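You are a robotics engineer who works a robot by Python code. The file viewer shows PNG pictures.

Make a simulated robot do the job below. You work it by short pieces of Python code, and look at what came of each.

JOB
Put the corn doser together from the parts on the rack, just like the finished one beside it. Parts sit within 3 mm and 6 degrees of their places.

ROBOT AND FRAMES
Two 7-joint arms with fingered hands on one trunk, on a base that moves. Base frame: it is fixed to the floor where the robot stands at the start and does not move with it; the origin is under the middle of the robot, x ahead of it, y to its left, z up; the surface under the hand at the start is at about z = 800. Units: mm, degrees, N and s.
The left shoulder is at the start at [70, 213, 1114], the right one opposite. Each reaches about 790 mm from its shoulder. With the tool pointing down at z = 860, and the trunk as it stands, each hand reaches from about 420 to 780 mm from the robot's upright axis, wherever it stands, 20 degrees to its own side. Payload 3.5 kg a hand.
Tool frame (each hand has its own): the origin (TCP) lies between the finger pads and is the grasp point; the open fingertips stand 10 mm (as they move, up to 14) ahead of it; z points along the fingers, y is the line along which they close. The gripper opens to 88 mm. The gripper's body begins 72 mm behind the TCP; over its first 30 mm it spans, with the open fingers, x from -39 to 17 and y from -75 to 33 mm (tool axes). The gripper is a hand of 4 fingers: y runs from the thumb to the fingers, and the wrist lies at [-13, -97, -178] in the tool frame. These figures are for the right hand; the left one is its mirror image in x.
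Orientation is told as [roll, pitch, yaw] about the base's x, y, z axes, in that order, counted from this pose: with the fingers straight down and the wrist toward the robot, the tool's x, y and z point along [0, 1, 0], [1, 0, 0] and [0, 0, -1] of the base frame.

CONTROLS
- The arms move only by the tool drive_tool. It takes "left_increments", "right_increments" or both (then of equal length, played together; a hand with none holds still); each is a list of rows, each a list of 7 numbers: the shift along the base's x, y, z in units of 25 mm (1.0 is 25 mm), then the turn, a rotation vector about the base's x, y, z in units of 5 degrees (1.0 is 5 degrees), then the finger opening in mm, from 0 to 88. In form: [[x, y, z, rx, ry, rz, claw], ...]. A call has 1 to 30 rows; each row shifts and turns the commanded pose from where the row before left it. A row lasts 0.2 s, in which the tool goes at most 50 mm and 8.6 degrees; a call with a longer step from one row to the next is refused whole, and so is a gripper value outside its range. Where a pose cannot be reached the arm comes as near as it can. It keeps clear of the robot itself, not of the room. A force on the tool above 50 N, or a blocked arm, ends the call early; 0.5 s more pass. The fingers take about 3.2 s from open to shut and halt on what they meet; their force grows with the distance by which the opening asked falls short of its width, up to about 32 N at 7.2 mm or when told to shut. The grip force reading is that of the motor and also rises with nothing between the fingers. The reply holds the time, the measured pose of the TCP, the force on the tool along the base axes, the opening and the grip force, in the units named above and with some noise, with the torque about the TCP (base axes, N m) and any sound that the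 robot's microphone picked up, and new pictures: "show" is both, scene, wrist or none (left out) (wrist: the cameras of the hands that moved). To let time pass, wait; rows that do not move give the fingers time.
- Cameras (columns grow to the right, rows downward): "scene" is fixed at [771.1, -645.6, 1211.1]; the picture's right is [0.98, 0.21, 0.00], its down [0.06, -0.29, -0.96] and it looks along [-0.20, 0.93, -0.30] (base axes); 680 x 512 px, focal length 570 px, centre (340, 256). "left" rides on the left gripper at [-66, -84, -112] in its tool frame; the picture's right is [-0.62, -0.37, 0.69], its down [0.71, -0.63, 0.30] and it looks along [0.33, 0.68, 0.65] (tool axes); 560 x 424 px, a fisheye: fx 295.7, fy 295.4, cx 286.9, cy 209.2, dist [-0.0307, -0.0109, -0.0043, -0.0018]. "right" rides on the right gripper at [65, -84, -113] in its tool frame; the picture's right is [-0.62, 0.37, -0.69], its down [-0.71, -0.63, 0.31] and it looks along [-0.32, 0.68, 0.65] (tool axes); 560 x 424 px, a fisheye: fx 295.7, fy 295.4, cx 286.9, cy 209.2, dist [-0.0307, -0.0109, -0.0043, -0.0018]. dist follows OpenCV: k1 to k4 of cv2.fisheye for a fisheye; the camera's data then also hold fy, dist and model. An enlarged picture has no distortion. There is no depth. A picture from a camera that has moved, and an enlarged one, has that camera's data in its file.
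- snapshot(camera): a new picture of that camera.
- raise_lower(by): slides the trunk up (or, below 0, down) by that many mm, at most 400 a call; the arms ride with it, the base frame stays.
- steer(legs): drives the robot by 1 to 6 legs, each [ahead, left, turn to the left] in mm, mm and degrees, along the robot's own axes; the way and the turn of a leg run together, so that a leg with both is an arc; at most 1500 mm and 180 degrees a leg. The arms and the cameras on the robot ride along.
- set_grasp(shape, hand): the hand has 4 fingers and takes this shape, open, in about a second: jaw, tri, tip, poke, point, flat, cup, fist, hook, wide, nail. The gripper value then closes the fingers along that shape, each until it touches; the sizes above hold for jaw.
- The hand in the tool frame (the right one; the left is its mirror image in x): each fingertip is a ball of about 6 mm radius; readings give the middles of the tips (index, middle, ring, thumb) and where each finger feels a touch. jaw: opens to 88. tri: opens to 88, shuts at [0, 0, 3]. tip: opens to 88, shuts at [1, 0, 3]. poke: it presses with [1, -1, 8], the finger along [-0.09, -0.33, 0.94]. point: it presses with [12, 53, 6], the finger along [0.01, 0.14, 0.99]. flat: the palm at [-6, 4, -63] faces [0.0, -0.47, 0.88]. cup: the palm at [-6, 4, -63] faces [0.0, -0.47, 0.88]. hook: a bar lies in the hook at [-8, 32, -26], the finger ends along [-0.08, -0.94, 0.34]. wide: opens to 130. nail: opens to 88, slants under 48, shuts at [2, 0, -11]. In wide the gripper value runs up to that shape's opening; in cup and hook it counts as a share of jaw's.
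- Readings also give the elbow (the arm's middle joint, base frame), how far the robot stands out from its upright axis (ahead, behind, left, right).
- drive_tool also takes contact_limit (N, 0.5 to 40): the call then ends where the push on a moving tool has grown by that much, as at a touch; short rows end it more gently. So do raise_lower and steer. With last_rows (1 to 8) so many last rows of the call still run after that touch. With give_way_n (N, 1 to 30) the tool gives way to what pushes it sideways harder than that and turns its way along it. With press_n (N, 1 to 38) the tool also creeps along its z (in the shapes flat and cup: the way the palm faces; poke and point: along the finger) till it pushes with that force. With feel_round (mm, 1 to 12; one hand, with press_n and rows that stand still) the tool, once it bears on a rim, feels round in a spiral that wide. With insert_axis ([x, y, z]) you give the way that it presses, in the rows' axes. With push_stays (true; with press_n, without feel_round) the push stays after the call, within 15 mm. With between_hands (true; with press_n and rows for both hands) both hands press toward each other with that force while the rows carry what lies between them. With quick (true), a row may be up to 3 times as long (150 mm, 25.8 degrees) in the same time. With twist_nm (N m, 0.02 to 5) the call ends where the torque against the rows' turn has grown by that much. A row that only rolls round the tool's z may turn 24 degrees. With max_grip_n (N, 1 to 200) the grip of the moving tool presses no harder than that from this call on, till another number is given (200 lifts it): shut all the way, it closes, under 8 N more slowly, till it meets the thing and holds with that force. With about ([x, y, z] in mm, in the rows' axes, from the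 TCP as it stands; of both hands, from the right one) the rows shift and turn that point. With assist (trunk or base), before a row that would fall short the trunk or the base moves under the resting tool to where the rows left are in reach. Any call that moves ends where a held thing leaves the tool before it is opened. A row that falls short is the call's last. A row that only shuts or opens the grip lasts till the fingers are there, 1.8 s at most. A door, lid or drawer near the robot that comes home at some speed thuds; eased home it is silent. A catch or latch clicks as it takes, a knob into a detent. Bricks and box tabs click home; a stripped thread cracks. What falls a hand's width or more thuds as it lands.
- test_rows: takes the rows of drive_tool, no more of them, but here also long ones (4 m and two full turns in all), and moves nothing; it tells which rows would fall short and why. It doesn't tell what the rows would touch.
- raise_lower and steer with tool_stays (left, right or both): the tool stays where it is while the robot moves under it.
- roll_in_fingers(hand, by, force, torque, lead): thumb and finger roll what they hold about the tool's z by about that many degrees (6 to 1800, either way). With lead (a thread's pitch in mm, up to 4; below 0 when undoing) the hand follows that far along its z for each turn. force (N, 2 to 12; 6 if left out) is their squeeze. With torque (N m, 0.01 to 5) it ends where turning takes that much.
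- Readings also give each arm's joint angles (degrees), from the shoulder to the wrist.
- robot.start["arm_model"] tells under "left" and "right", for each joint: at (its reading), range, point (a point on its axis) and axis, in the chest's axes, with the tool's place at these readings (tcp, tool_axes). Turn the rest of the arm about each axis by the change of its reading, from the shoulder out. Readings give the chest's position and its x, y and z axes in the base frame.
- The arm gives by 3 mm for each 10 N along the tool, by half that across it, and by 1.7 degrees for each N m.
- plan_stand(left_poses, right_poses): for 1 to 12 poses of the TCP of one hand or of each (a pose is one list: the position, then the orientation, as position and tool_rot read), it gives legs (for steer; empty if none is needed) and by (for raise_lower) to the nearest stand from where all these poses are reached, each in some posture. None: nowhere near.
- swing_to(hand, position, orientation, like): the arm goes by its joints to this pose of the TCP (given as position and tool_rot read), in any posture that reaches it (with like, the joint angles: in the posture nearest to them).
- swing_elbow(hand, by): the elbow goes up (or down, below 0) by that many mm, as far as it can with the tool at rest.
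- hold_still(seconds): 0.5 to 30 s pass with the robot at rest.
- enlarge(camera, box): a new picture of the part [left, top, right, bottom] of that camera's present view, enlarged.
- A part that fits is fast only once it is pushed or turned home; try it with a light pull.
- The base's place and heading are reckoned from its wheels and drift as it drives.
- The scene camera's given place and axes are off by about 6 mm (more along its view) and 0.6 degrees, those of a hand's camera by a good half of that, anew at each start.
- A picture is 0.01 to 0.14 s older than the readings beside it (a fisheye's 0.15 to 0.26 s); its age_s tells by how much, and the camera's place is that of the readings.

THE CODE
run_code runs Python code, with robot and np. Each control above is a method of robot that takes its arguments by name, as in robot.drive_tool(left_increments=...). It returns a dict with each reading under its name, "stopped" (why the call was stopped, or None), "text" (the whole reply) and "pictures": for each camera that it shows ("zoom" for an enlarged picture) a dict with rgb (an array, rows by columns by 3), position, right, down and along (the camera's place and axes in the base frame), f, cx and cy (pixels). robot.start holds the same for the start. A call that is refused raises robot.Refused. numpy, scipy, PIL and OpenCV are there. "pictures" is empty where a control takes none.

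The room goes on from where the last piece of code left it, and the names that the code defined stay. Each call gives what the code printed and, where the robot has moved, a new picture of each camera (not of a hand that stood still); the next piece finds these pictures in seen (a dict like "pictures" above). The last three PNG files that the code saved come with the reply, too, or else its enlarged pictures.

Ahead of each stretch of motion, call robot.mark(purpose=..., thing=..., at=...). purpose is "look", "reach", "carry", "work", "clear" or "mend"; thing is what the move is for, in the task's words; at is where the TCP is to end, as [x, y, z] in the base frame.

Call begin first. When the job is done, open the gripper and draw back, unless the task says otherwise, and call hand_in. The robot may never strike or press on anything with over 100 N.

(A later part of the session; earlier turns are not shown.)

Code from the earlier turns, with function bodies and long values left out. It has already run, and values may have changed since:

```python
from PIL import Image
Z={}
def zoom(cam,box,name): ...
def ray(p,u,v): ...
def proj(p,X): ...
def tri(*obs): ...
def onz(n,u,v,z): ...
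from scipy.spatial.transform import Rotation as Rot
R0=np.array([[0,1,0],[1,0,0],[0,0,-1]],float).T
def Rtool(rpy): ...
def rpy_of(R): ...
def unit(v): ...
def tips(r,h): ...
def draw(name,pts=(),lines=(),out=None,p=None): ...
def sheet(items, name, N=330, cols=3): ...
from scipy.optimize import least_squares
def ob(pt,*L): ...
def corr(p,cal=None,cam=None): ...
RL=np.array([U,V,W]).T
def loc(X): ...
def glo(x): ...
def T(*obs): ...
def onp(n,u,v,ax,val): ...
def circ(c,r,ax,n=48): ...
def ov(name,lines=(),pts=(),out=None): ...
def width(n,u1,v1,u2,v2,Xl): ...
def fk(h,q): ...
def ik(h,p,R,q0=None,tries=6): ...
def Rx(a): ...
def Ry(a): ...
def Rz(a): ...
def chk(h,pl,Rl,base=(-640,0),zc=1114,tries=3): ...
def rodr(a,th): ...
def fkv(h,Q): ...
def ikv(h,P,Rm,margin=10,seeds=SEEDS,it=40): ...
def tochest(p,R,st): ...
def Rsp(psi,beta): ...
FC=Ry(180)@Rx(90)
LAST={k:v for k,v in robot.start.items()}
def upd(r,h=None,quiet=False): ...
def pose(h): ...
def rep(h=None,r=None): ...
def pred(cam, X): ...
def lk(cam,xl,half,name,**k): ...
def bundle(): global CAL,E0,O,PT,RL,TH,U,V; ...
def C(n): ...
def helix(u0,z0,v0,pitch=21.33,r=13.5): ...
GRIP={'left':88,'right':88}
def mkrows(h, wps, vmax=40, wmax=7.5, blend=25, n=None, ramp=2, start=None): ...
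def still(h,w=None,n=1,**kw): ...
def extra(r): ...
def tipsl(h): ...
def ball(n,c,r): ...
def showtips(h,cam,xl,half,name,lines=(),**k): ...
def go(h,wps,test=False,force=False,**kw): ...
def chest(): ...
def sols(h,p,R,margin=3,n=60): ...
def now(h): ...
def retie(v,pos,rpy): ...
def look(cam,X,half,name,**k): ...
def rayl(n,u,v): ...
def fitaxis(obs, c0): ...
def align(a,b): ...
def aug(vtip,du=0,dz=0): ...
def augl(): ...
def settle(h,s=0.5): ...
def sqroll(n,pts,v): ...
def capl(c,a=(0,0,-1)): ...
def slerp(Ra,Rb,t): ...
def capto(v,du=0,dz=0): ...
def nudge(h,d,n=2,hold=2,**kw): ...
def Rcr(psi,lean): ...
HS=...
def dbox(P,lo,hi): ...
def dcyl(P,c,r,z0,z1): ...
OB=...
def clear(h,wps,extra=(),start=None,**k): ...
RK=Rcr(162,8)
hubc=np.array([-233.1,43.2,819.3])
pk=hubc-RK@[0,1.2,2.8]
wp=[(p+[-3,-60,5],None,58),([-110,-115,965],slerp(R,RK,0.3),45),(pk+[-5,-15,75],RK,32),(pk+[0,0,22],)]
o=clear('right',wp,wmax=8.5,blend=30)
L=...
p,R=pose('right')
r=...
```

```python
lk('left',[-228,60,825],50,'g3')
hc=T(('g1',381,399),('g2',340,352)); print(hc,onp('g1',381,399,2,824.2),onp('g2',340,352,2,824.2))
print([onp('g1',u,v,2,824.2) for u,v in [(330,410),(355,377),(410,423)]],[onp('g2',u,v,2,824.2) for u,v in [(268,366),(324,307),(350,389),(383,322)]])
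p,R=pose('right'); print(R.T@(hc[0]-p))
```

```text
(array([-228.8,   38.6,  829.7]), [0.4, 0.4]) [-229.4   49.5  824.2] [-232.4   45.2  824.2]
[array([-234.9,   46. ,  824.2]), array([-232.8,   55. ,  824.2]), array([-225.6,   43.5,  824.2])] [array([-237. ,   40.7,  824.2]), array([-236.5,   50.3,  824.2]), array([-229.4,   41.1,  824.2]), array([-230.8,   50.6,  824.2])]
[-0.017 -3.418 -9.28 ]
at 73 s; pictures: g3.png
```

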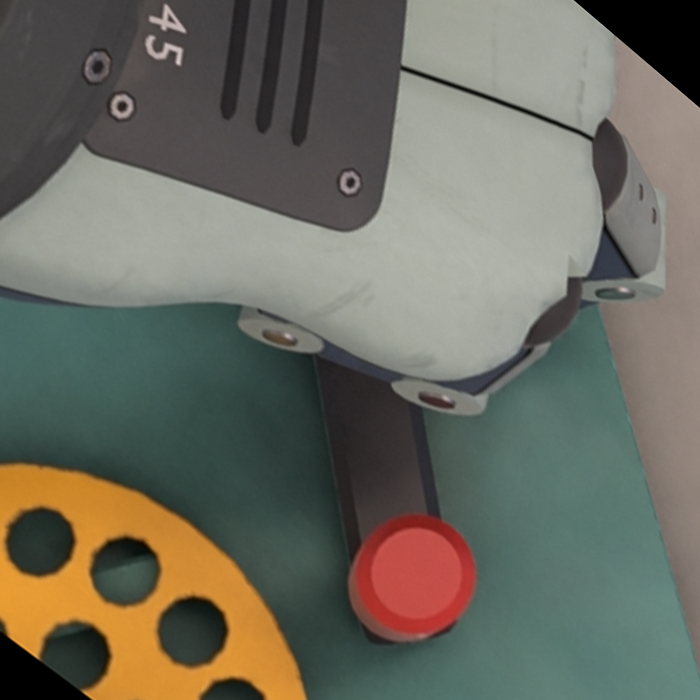

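```python
print(onp('g3',416,574,2,851.6),onp('g3',370,400,2,817))
import time; time.sleep(0.5)
showtips('right','scene',[-233,50,830],40,'g1',L)
showtips('right','right',[-233,45,825],30,'g2',L)
showtips('right','left',[-228,60,825],50,'g3',L)
print({c:robot.snapshot(camera=c)['pictures'][c]['age_s'] for c in ['scene','left','right']})
```

```text
[-226.9   93.7  851.6] [-228.    66.5  817. ]
{'scene': 0.084, 'left': 0.178, 'right': 0.218}
at 73 s; pictures: g1.png, g2.png, g3.png
```

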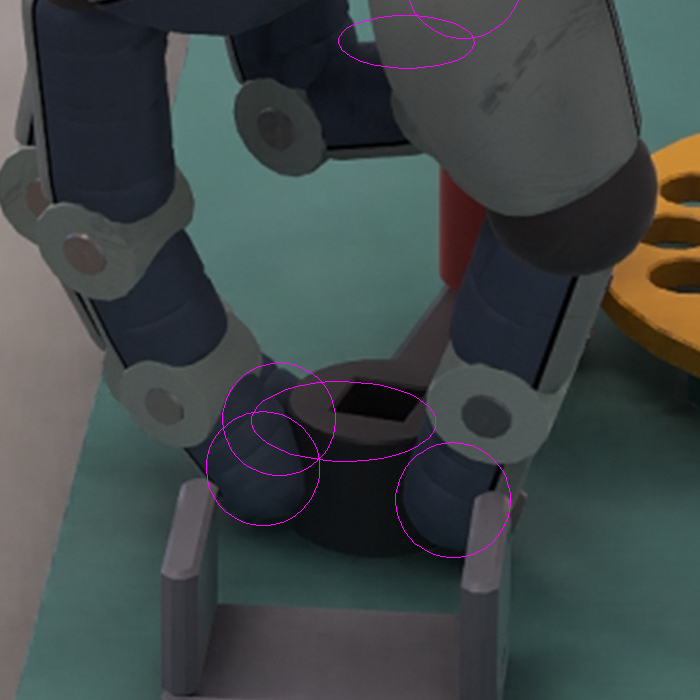

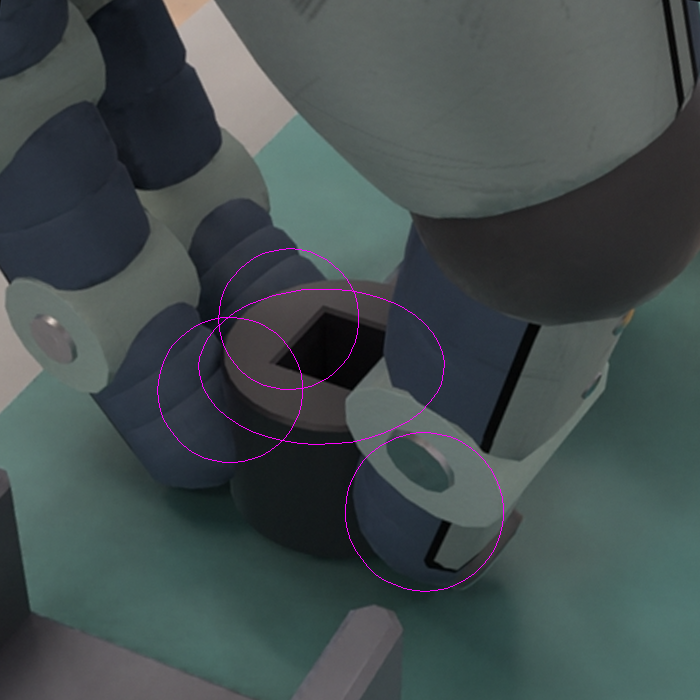

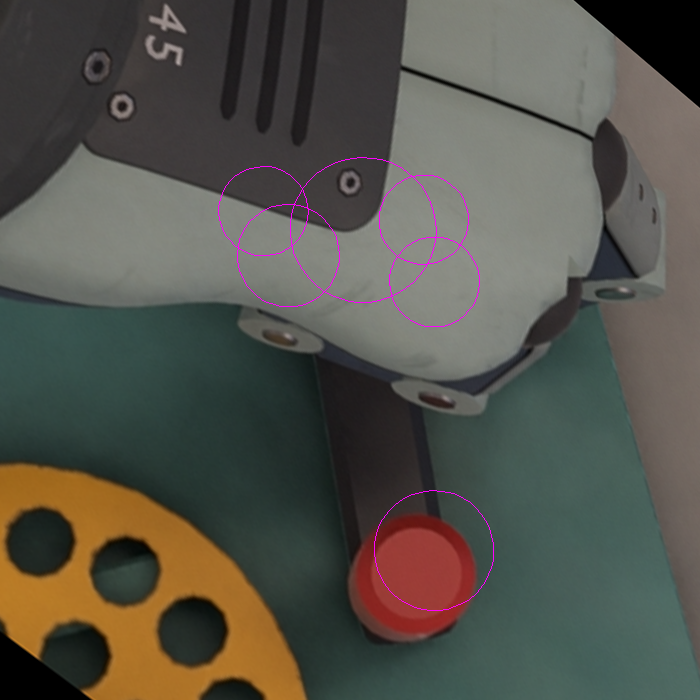

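```python
robot.mark(purpose='mend',thing='crank',at=glo(pk).round().tolist())
r=still('right',34,n=3)
print(LAST['right_fingertips'])
showtips('right','scene',[-228,55,830],45,'g1',L)
showtips('right','right',[-228,50,825],35,'g2',L)
showtips('right','left',[-220,70,825],60,'g3',L)
```

```text
right t 75.2 p [-231.6   42.8  820.9] rpy [ -7.9   0.  158.3] F [0.4 1.4 4.7] M [ 0.06  0.12 -0.03] w 33.3 g 0.1 q [ 106.  -21.   39.   64.   -3.  -61. -126.]
  > left_mean force: [0.02, -0.26, 0.13]
  > right_mean force: [0.24, 0.23, 1.55]
  > right_touch: [[13.1, 25.6, 10.1], -, -, -]
  > right joints allow a turn about the tool's z of: [160.0, 0.0]
[[9.2, 23.6, 4.1], [-7.5, 22.6, 3.6], [-21.1, -5.7, -46.1], [0.1, -23.8, 2.8]]
at 75 s; pictures: scene, right, g1.png, g2.png, g3.png
```

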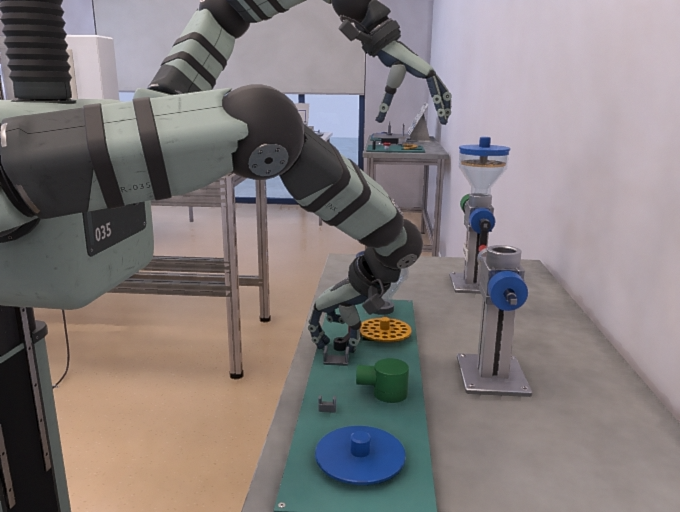

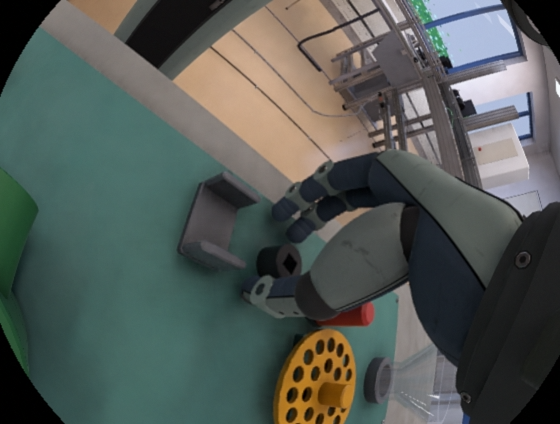

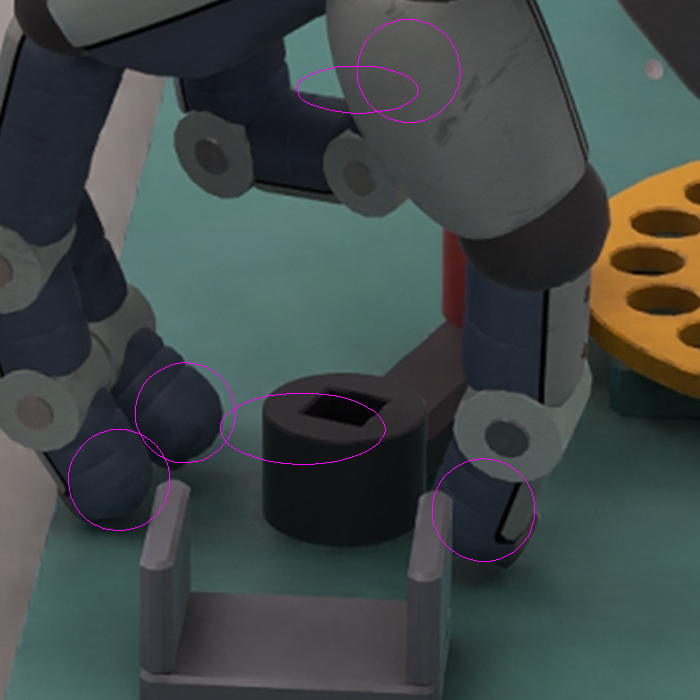

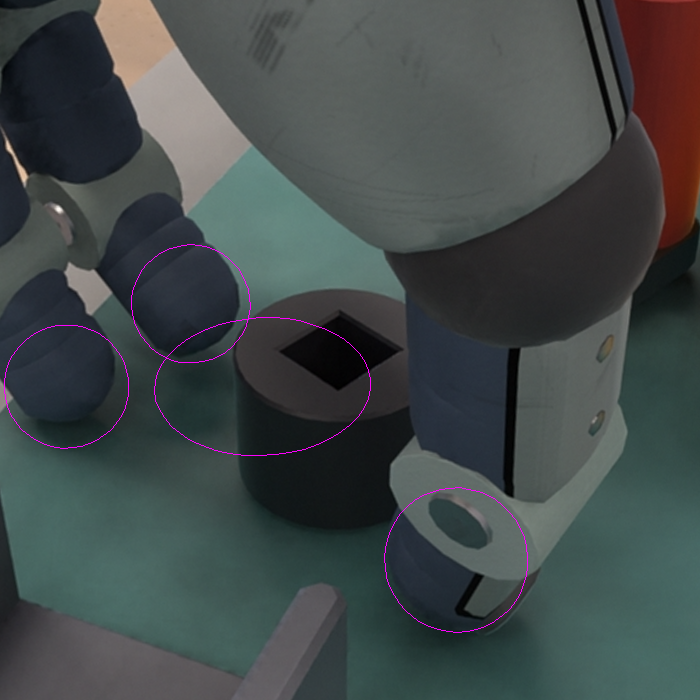

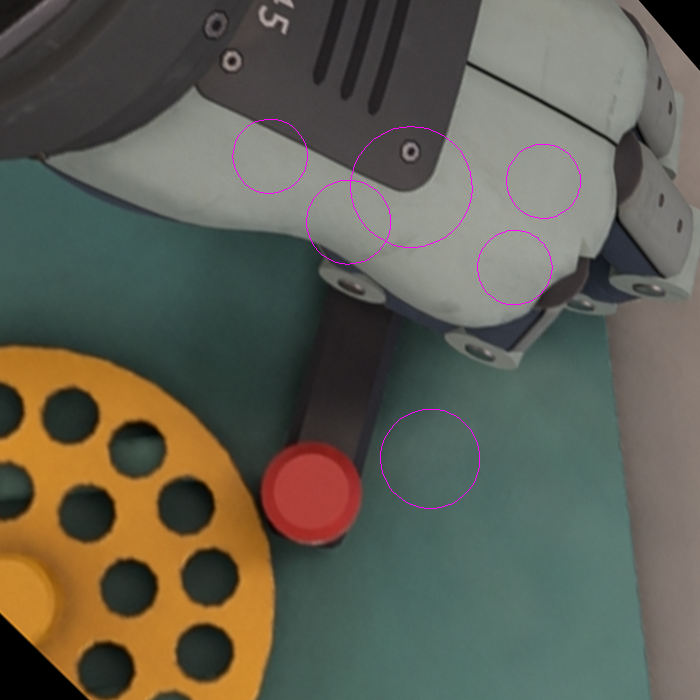

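```python
h1=onp('g1',345,408,2,824.2); h2=onp('g2',341,351,2,824.2); rd=onp('g3',311,490,2,851.6)-[1.0,0,0]; print(h1,h2,rd)
cs=np.array([onp('g2',u,v,2,824.2) for u,v in [(278,352),(340,310),(404,349),(339,391)]]); E=np.roll(cs,-1,0)-cs; print(np.degrees(np.arctan2(E[:,1],E[:,0]))%90)
arm=np.degrees(np.arctan2(*(rd-h1)[[1,0]])); print('arm',arm)
RK=Rz(arm-90+172)@R0@Ry(-1)
pk=np.r_[h2[:2],819.3]-RK@[0,1.3,3.0]; print(pk,rpy_of(RK))
p,R=pose('right')
r=go('right',[(p+[0,0,2.5],None,34),(pk,RK,30)],vmax=5,wmax=4,blend=1,ramp=0,hold=4)
print(LAST['right_fingertips'])
L=[circ(h1,10.5,2),circ(rd,8,2)]
showtips('right','scene',[-228,55,830],45,'g1',L)
showtips('right','right',[-228,50,825],35,'g2',L)
```

```text
[-228.2   49.7  824.2] [-228.2   50.8  824.2] [-211.3   94.2  851.6]
[71.761 68.782 69.007 69.057]
arm 69.2044606621595
[-227.086   50.128  822.3  ] [ -1.      0.    151.204]
right t 76.8 p [-227.6   48.9  822.8] rpy [ -1.9   0.2 152.2] F [ 0.3 -0.1  0. ] M [-0.   -0.03 -0.01] w 29.0 g 0.0 q [ 103.  -23.   44.   58.   10.  -64. -126.]
  > left_mean force: [0.1, -0.06, 0.01]
  > right_mean force: [0.03, 0.0, 0.0]
  > right joints allow a turn about the tool's z of: [140.0, 0.0]
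[[8.8, 21.3, 4.4], [-7.3, 21.4, 3.3], [-21.1, -5.7, -46.1], [0.4, -22.2, 3.6]]
at 77 s; pictures: scene, right, g1.png, g2.png
```

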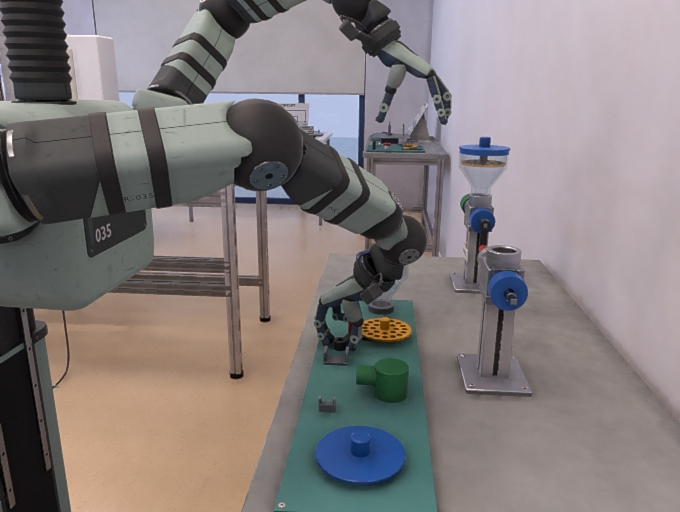

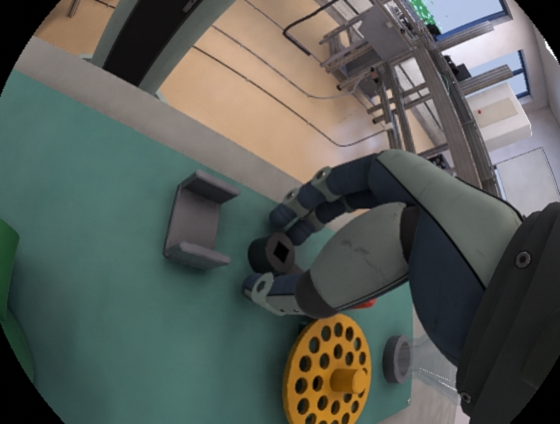

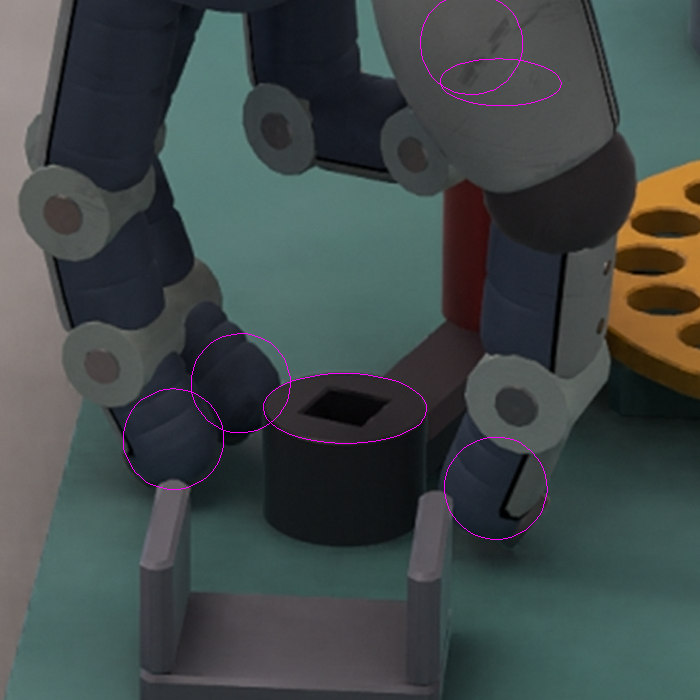

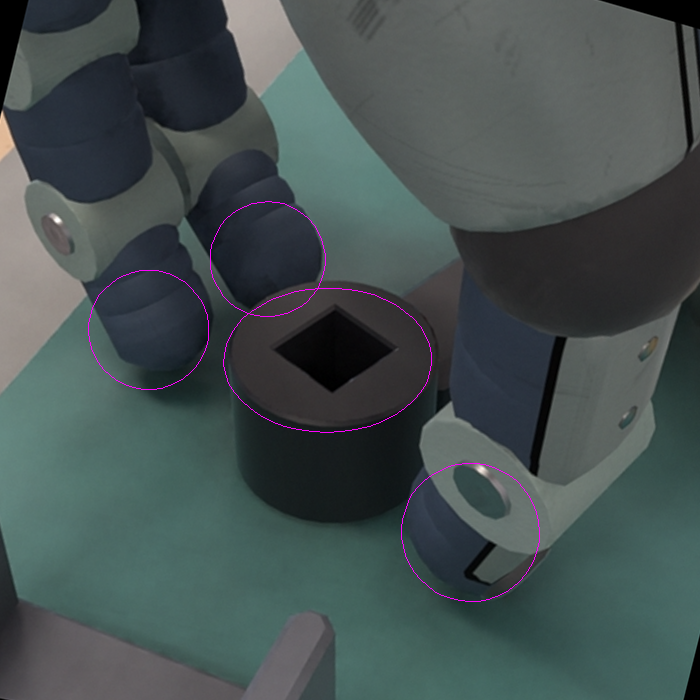

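```python
p,R=pose('right'); h2=onp('g2',335,349,2,824.2); print(R.T@(h2-p))
r=nudge('right',[0.6,1.3,0],n=1,hold=1)
r=still('right',0,n=4,max_grip_n=7)
settle('right')
print(LAST['right_fingertips'])
showtips('right','scene',[-228,55,830],45,'g1',L)
showtips('right','right',[-228,50,825],35,'g2',L)
```

```text
[-1.707  1.351 -1.349]
right t 77.5 p [-227.2   48.8  823. ] rpy [ -1.9   0.2 152.2] F [ 0.8 -0.4 -0.4] M [-0.02  0.    0.03] w 29.0 g 0.0 q [ 103.  -23.   44.   58.   10.  -65. -126.]
  > right joints allow a turn about the tool's z of: [140.0, 0.0]
right t 79.4 p [-227.3   48.9  823. ] rpy [ -1.9   0.2 152.2] F [ 0.   0.  -0.3] M [-0.   -0.01  0.01] w 11.4 g 5.9 q [ 103.  -23.   44.   58.   10.  -65. -126.]
  > left_mean force: [-0.09, 0.01, -0.13]
  > right_mean force: [0.04, -0.13, 0.17]
  > right_touch: [[5.5, 8.3, 4.8], [-4.3, 7.7, 2.8], -, [-0.6, -10.7, 3.8]]
  > right joints allow a turn about the tool's z of: [140.0, 0.0]
right t 79.9 p [-227.3   48.9  822.9] rpy [ -1.9   0.2 152.2] F [1.2 0.5 0. ] M [ 0.02 -0.    0.  ] w 11.4 g 7.0 q [ 103.  -23.   44.   58.   10.  -65. -126.]
  > left_mean force: [-0.1, -0.12, 0.04]
  > right_mean force: [0.11, -0.16, -0.1]
  > right_touch: [[5.6, 8.3, 3.9], [-5.3, 8.4, 2.9], -, [-0.2, -11.7, 2.5]]
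[[9.3, 11.6, 4.1], [-7.1, 12.6, 3.2], [-20.8, -5.3, -53.8], [-1.3, -16.3, 3.9]]
at 80 s; pictures: scene, right, g1.png, g2.png
```

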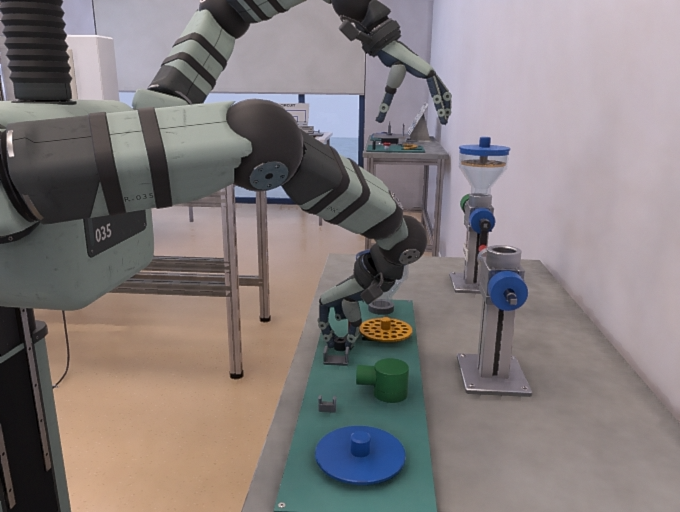

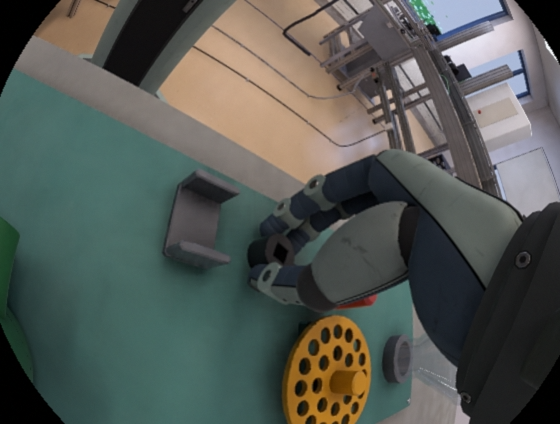

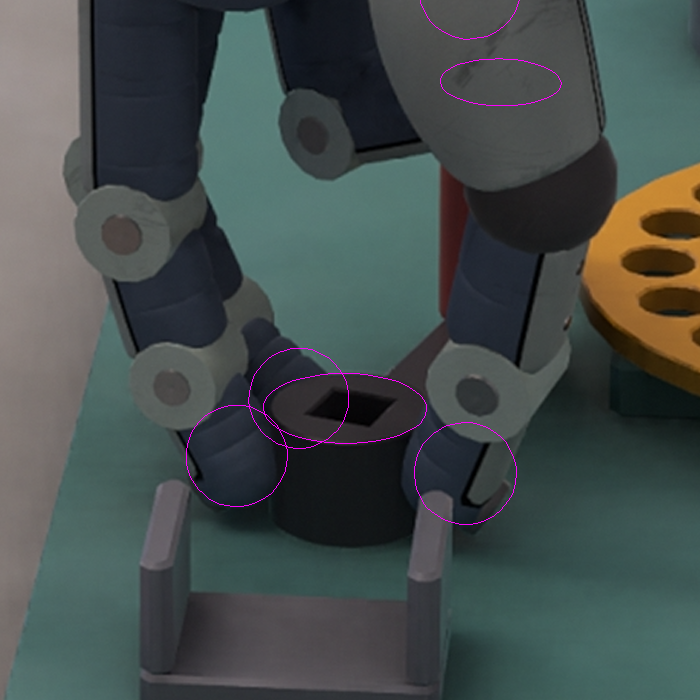

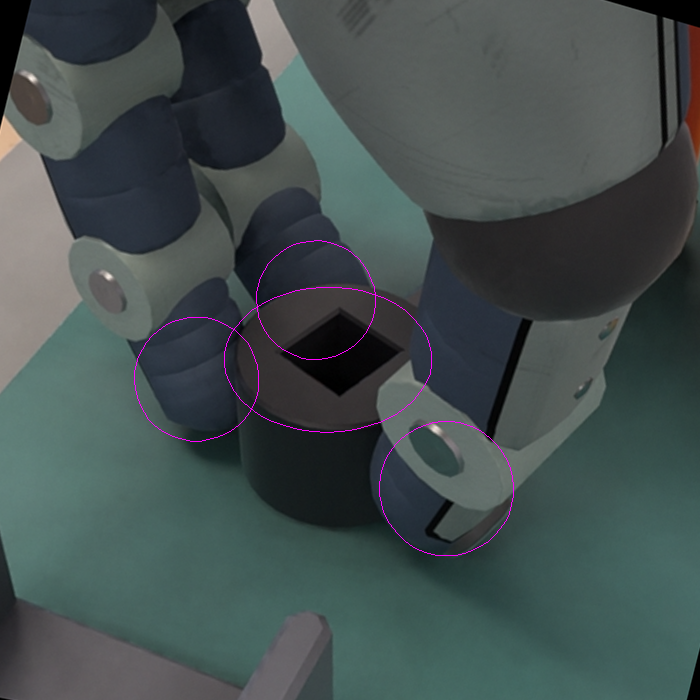

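```python
p,R=pose('right')
cs=np.array([onp('g2',u,v,2,824.2) for u,v in [(279,353),(340,308),(404,348),(340,396)]]); E=np.roll(cs,-1,0)-cs; an=np.degrees(np.arctan2(E[:,1],E[:,0]))%90; print(an,cs.mean(0))
h_t=R.T@(cs.mean(0)-p); print(h_t)
RG=FC@Rz(90-an.mean())@R; print(rpy_of(RG),RG)
def hubto(v,du=0,dz=0): return np.array([du,v,949.5+dz])-RG@h_t
wp=[(p+[-4,-2,3],),(p+[-6,-8,35],slerp(R,RG,0.03)),([-200,-40,920],slerp(R,RG,0.3)),([-90,-135,960],slerp(R,RG,0.8)),(hubto(-135,-4),RG),(hubto(-106),)]
ex=np.array([[-47.5,7,0,10],[-47.5,7,-25,9],[0,0,6,12]])
o=clear('right',wp,ex,wmax=8.5,vmax=30,blend=6)
if go('right',wp,test=True,wmax=8.5,vmax=30,blend=6):
    robot.mark(purpose='carry',thing='crank',at=glo(hubto(-83)).round().tolist())
    rows=mkrows('right',wp[1:],wmax=8.5,vmax=30,blend=18,start=(wp[0][0],R))
    rows=[list(np.array([-3.5,-1.5,1])@RL.T/25)+[0,0,0,0],list(np.array([-0.5,-0.5,2])@RL.T/25)+[0,0,0,0]]+rows
    print(len(rows))
    r=robot.drive_tool(right_increments=rows,max_grip_n=11); upd(r,'right'); extra(r)
    settle('right',0.7)
    print(LAST['right_fingertips'])
    def crl():
        p,R=pose('right'); c=p+R@h_t; Q=R@RG.T; a=Q[:,1]
        return [circ(c,10.5,a),circ(c+14.7*a,10.5,a),circ(c+Q@[0,-27.4,-48],6.3,a),glo([c+Q@[x*4.6,0,z*4.6] for x,z in [(1,1),(1,-1),(-1,-1),(-1,1),(1,1)]]),
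                glo([[x*4,-82.5,949.5+z*4] for x,z in [(1,1),(1,-1),(-1,-1),(-1,1),(1,1)]]),circ([0,-55.4,950.6],23.5,1)]
    for c,n in [('scene','g1'),('right','g2'),('left','g3')]:
        lk(c,[0,-92,940],42,n,save=False); ov(n,crl(),out=n)
```

```text
[72.35  71.565 71.372 70.523] [-227.35    50.975  824.2  ]
[-1.879  1.046 -1.242]
[88.133  9.265  0.203] [[ 0.161  0.987 -0.009]
 [ 0.033  0.003  0.999]
 [ 0.986 -0.161 -0.032]]
24 clearance (mm,row,sphere) {'table': (2, 0, 15), 'column': (50, 4, 10), 'barrel': (31, 23, 15), 'shaft': (3, 23, 15), 'spout': (41, 5, 2), 'sieve': (33, 0, 13)}
24 every row is in reach
26
right t 86.1 p [  -2.2 -105.9  948.7] rpy [87.9  8.8  0.2] F [ 0.5 -1.  -1. ] M [-0.01  0.    0.01] w 12.2 g 11.0 q [ 55.  29. 122.  78.  20.  -9. -28.]
  > right_touch: [[6.1, 7.9, 3.8], [-6.1, 9.2, 2.6], -, [-0.5, -10.9, 2.3]]
  > right joints allow a turn about the tool's z of: [70.0, -70.0]
right t 86.8 p [  -2.1 -105.6  948.9] rpy [87.9  8.8  0.2] F [ 0.4  0.6 -0.5] M [-0.01 -0.02 -0.01] w 12.2 g 10.9 q [ 55.  29. 122.  78.  20.  -9. -28.]
  > left_mean force: [0.04, -0.18, -0.25]
  > right_mean force: [0.34, 0.29, -0.34]
  > right_touch: [[5.7, 8.0, 3.8], [-6.0, 8.8, 3.1], -, [0.0, -11.4, 2.6]]
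[[8.6, 10.1, 3.8], [-8.1, 12.4, 3.4], [-20.6, -3.6, -55.0], [-1.0, -14.7, 2.3]]
at 87 s; pictures: scene, right, g1.png, g2.png, g3.png
```

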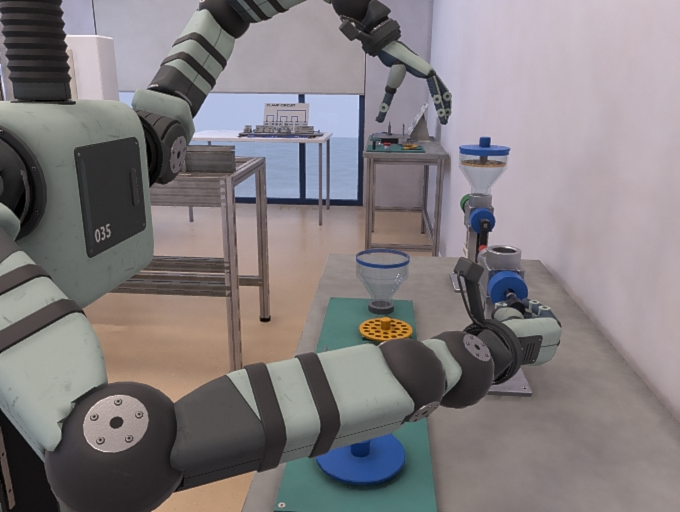

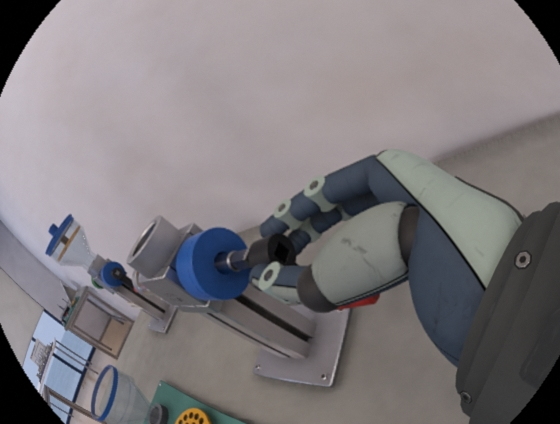

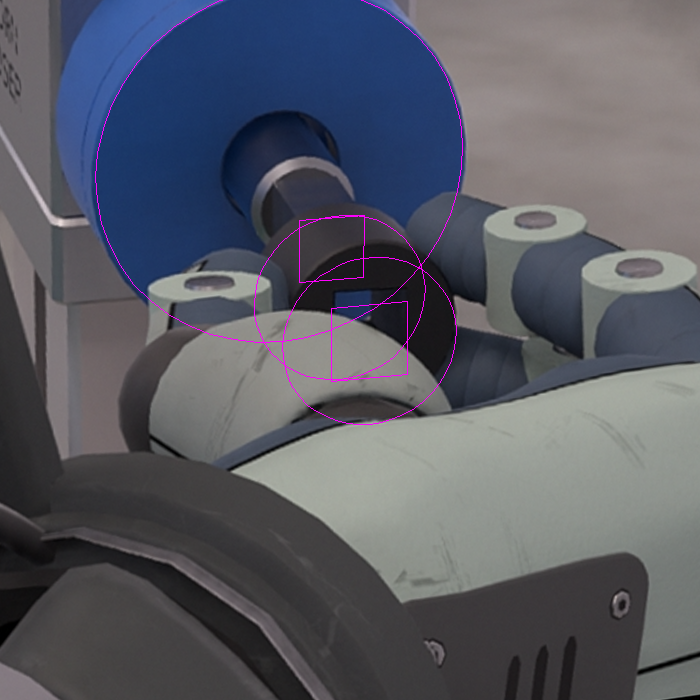

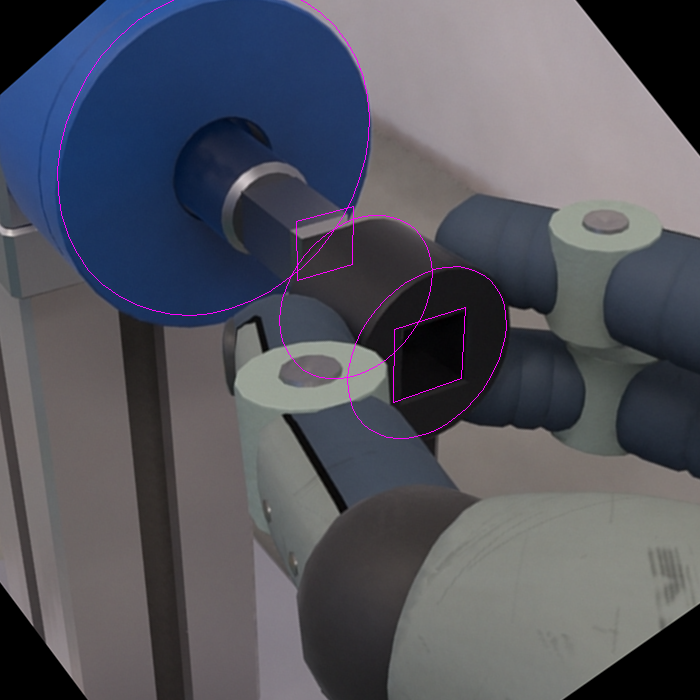

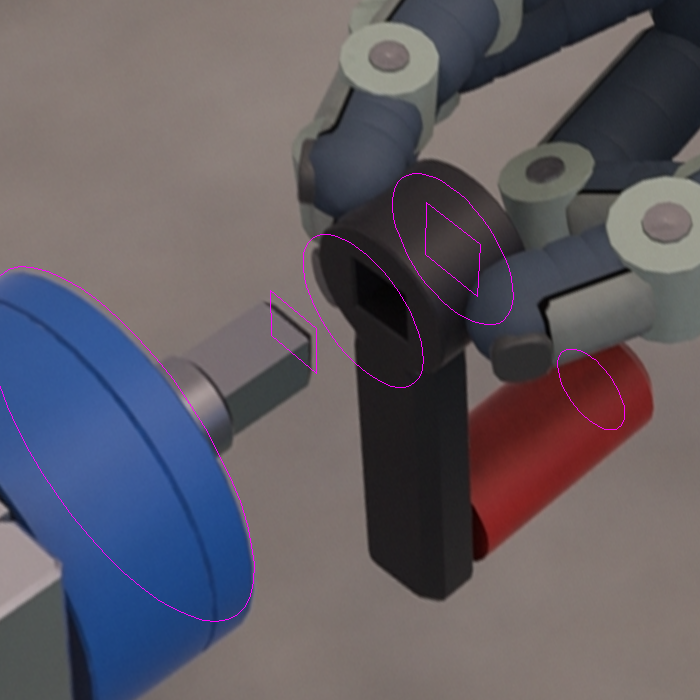

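```python
print(loc(LAST['right_elbow']))
def bright(n,g=0.55):
    Z[n]['rgb']=(255*(Z[n]['rgb']/255.)**g).astype(np.uint8); Image.fromarray(Z[n]['rgb']).save(n+'.png')
for c,n in [('scene','k1'),('right','k2'),('left','k3')]:
    lk(c,[0,-93,951],22,n,save=False); bright(n)
```

```text
[-343.496 -447.376  970.7  ]
at 87 s; pictures: k1.png, k2.png, k3.png
```

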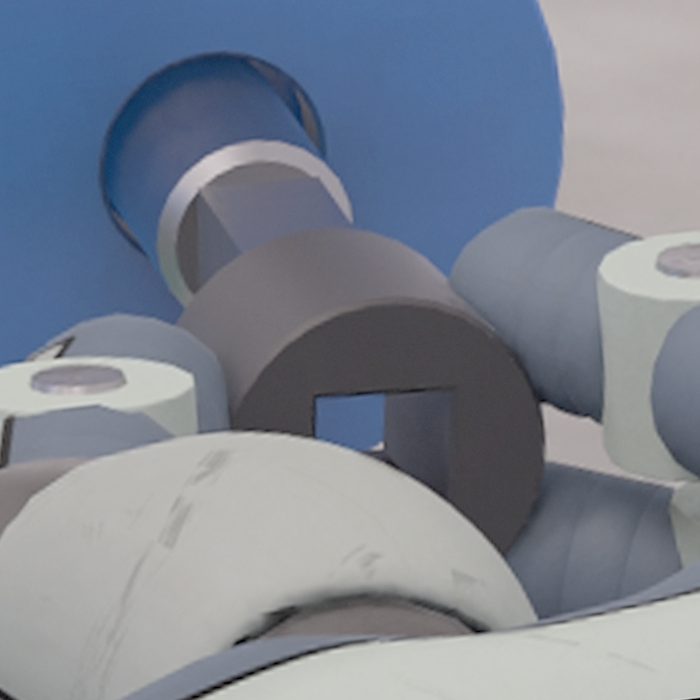

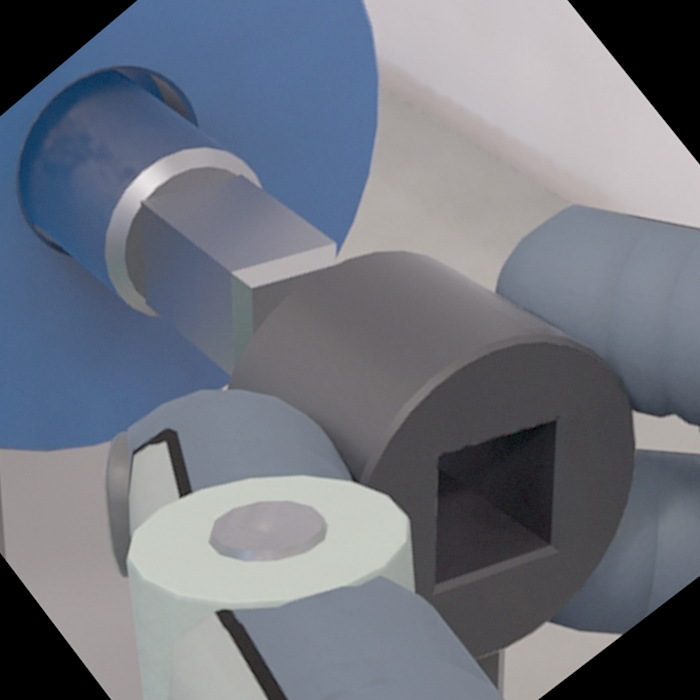

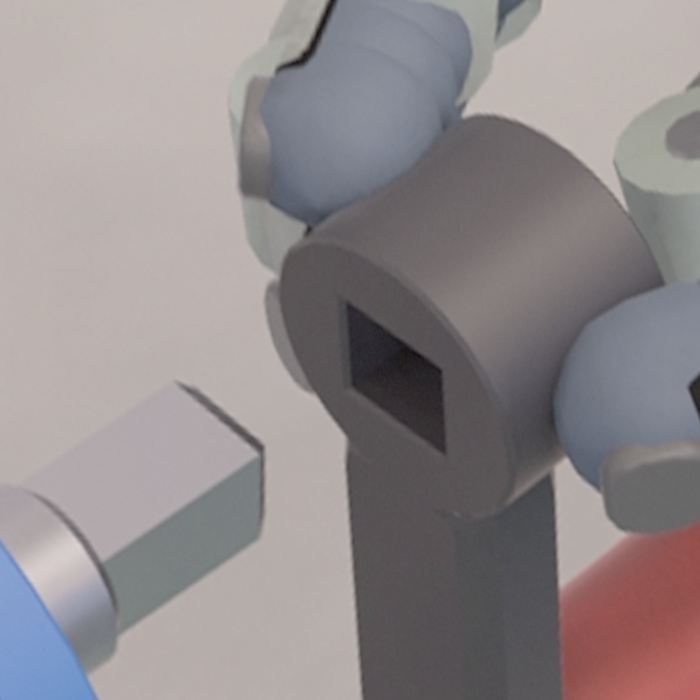

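```python
sh=[('k1',197,191,-1,1,0),('k1',319,178,1,1,0),('k2',142,201,-1,1,0),('k2',243,175,1,1,0),('k2',231,272,-1,1,1),('k2',336,242,1,1,1),('k2',146,303,-1,-1,0),('k3',256,457,-1,1,1),('k3',176,383,1,1,1),('k3',103,563,-1,1,0),('k3',259,539,-1,-1,1)]
ck=[('k1',313,395,-1,1,0),('k1',457,386,1,1,0),('k2',436,454,-1,1,0),('k2',561,416,1,1,0),('k2',558,553,1,-1,0),('k2',433,593,-1,-1,0),('k3',341,296,1,1,1),('k3',443,371,-1,1,1),('k3',446,459,-1,-1,1),('k3',345,388,1,-1,1)]
CC={n:C(n) for n in ['k1','k2','k3']}
def f(x):
    c=x[:3]; Q=Rot.from_rotvec(np.radians(x[3:6])).as_matrix(); off={'k1':x[6:9],'k2':x[9:12],'k3':x[12:15]}; a,b,Lh,Ls=x[15:19]; r=[]
    for n,u,v,sx,sz,e in sh: r+=list((proj(CC[n],glo(np.array([sx*a,-68.5-e*Ls,949.5+sz*a])+off[n]))[0]-[u,v])/16/0.15)
    for n,u,v,sx,sz,e in ck: r+=list((proj(CC[n],glo(c+Q@[sx*b,e*Lh,sz*b]+off[n]))[0]-[u,v])/16/0.15)
    return np.r_[r,x[6:15]/1.5,(Lh-14.3)/0.4,(Ls-13.2)/0.4]
s=least_squares(f,np.r_[0,-107,950,0,0,0,np.zeros(9),4.1,4.6,14.3,13.2]); sd=np.sqrt(np.diag(np.linalg.inv(s.jac.T@s.jac)))
print(s.cost,s.x,sd)
cfit=s.x[:3]; Qfit=Rot.from_rotvec(np.radians(s.x[3:6])).as_matrix(); print('inner',cfit+Qfit@[0,s.x[17],0])
o3=s.x[12:15]
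ov('g3',[circ(cfit+o3+Qfit@[0,-26,-48],7.9,Qfit[:,1]),circ(cfit+o3+Qfit@[0,7,-48],7.9,Qfit[:,1]),circ(cfit+o3,10.5,Qfit[:,1]),glo([cfit+o3+Qfit@[x,14.3,z] for x,z in [(5,-10),(5,-55),(-5,-55),(-5,-10)]])])
```

```text
12.579775303861416 [  -1.755 -108.651  949.487   -2.745    1.225    0.88    -0.005    0.039    0.019   -0.503   -0.704   -1.163   -0.171    0.283   -0.724    3.974    4.529
   14.091   12.754] [0.153 0.313 0.175 0.72  0.508 0.595 0.34  1.356 0.52  0.449 0.796 0.458 0.73  0.624 1.103 0.045 0.045 0.349 0.142]
inner [ -1.978 -94.578 948.814]
at 87 s; pictures: g3_o.png
```

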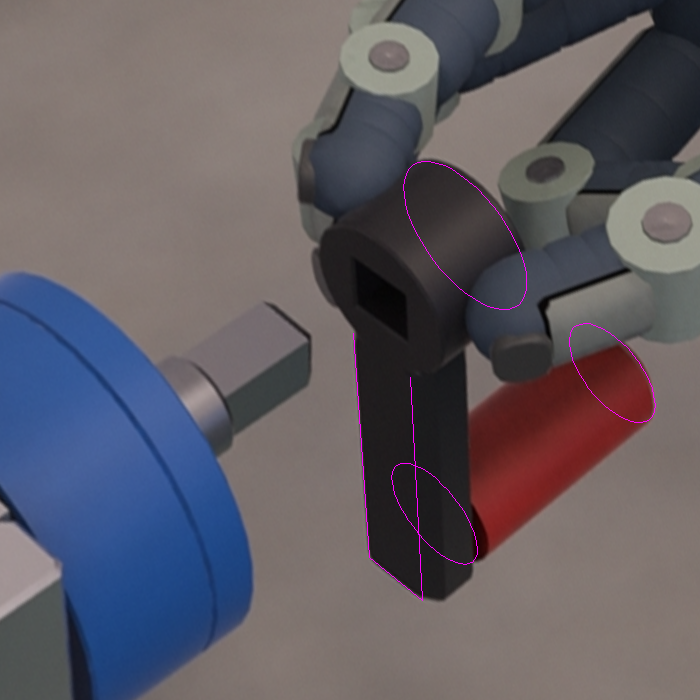

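```python
p,R=pose('right'); inner=cfit+Qfit@[0,14.1,0]
dR=Ry(-0.5)@Qfit.T; RG2=dR@R; p2=np.array([0,-85.5,949.6])+dR@(p-inner); print(p2-p)
r=go('right',[(p2,RG2)],vmax=4,ramp=1,hold=4)
for c,n in [('scene','k1'),('right','k2'),('left','k3')]:
    lk(c,[0,-86,951],22,n,save=False); bright(n)
```

```text
[1.816 9.081 0.25 ]
right t 88.9 p [  0.6 -95.9 952.5] rpy [90.8  7.6 -0.2] F [ 0.4 -0.1 -0.4] M [-0.01  0.    0.02] w 10.3 g 10.8 q [ 54.  27. 122.  77.  17. -10. -29.]
  > left_mean force: [-0.17, 0.04, -0.01]
  > right_mean force: [-0.23, 0.08, -0.26]
  > right_touch: [[4.8, 8.7, 3.5], [-6.0, 9.0, 2.5], -, [-0.2, -11.0, 3.3]]
  > right joints allow a turn about the tool's z of: [70.0, -60.0]
at 89 s; pictures: scene, right, k1.png, k2.png, k3.png
```

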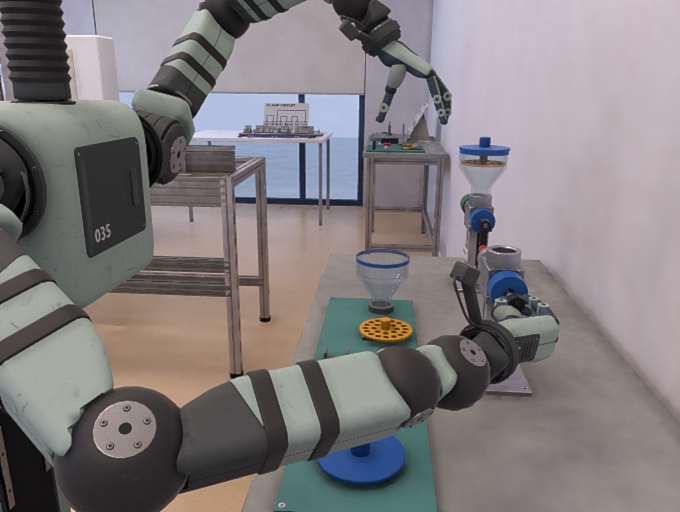

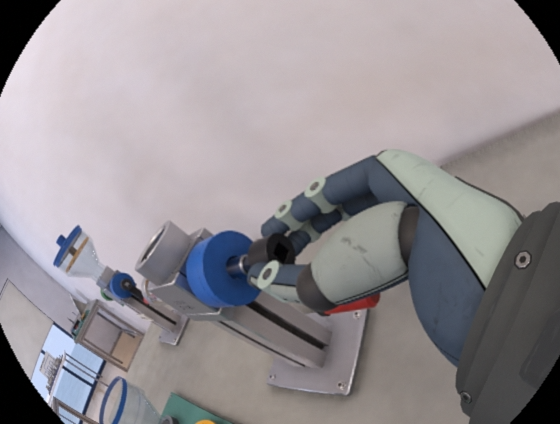

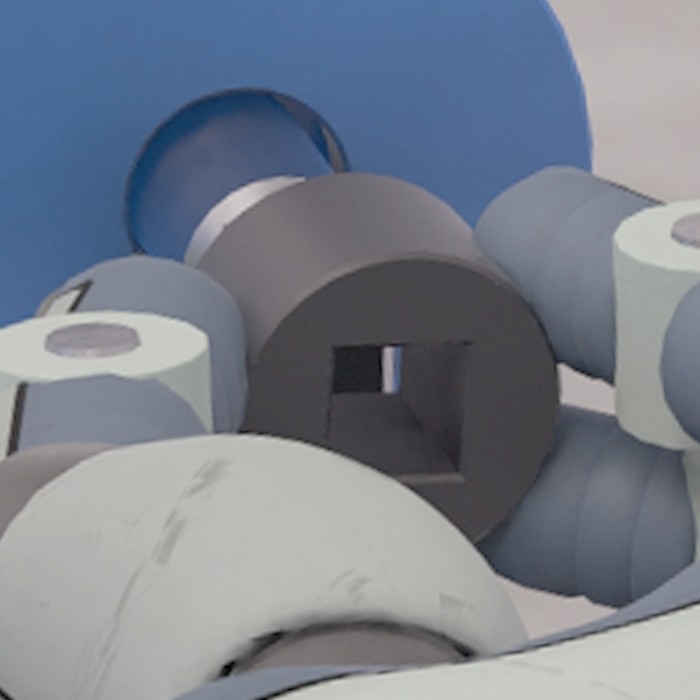

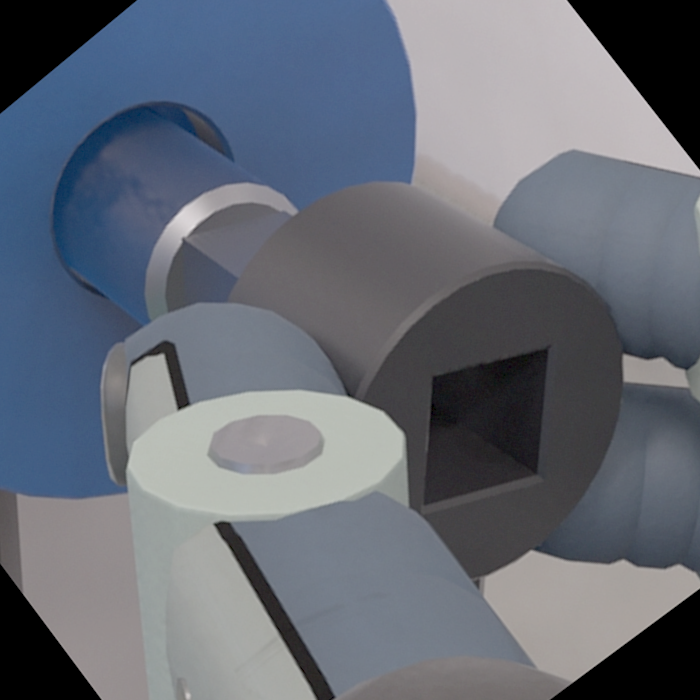

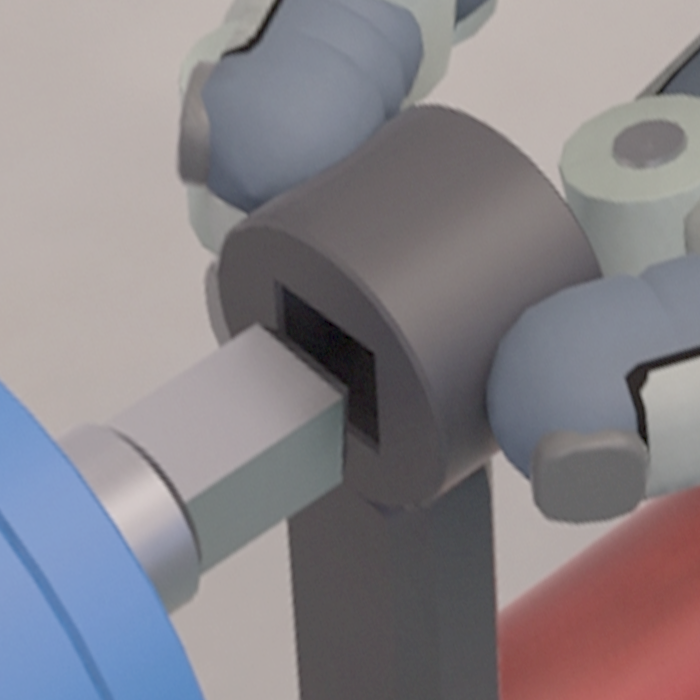

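```python
def fitcrank(sh,ck,c0):
    CC={n:C(n) for n in ['k1','k2','k3']}
    def f(x):
        c=x[:3]; Q=Rot.from_rotvec(np.radians(x[3:6])).as_matrix(); off={'k1':np.zeros(3),'k2':x[6:9],'k3':x[9:12]}; a,b,Lh,Ls=3.97,4.53,14.1,12.75; r=[]
        for n,u,v,sx,sz,e in sh: r+=list((proj(CC[n],glo(np.array([sx*a,-68.5-e*Ls,949.5+sz*a])+off[n]))[0]-[u,v])/16/0.15)
        for n,u,v,sx,sz,e in ck: r+=list((proj(CC[n],glo(c+Q@[sx*b,e*Lh,sz*b]+off[n]))[0]-[u,v])/16/0.15)
        return np.r_[r,x[6:12]/1.0]
    s=least_squares(f,np.r_[c0,0,0,0,np.zeros(6)]); sd=np.sqrt(np.diag(np.linalg.inv(s.jac.T@s.jac)))
    Q=Rot.from_rotvec(np.radians(s.x[3:6])).as_matrix(); inner=s.x[:3]+Q@[0,14.1,0]
    print(s.cost,s.x,sd,'inner',inner); return inner,Q
inner,Qfit=fitcrank([('k2',183,238,-1,1,0),('k3',339,400,-1,1,1),('k3',259,324,1,1,1),('k3',187,504,-1,1,0),('k3',342,481,-1,-1,1)],
 [('k1',332,345,-1,1,0),('k1',473,341,1,1,0),('k1',466,479,1,-1,0),('k2',431,377,-1,1,0),('k2',553,345,1,1,0),('k2',543,480,1,-1,0),('k2',421,514,-1,-1,0),('k3',276,279,1,1,1),('k3',376,353,-1,1,1),('k3',380,451,-1,-1,1)],[0,-99,951])
```

```text
4.56344895235824 [  0.243 -97.972 951.225  -0.574   2.797   0.439   0.606  -0.67    0.229  -0.335   0.482  -0.457] [0.088 0.157 0.093 0.799 0.511 0.669 0.393 0.595 0.364 0.487 0.427 0.734] inner [  0.132 -83.874 951.086]
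at 89 s; pictures: none, as the robot has not moved
```

```python
p,R=pose('right'); dR=Ry(-0.6)@Qfit.T; p2=np.array([0,-84.0,949.5])+dR@(p-inner); print(p2-p)
r=go('right',[(p2,dR@R)],vmax=4,wmax=2,ramp=0,hold=4)
for c,n in [('scene','k1'),('right','k2'),('left','k3')]:
    lk(c,[0,-86,951],22,n,save=False); bright(n)
```

```text
[-0.304 -0.143 -1.687]
right t 90.2 p [ -0.2 -97.3 949.1] rpy [91.   4.1 -0.5] F [ 0.3 -0.2 -0.3] M [ 0.01 -0.01 -0.01] w 10.3 g 11.3 q [ 52.  26. 122.  76.  14. -11. -32.]
  > left_mean force: [-0.12, 0.08, -0.06]
  > right_mean force: [-0.08, 0.26, -0.24]
  > right_touch: [[5.5, 8.2, 3.4], [-5.8, 9.1, 2.5], -, [0.7, -11.2, 2.2]]
  > right joints allow a turn about the tool's z of: [70.0, -60.0]
at 90 s; pictures: scene, right, k1.png, k2.png, k3.png
```

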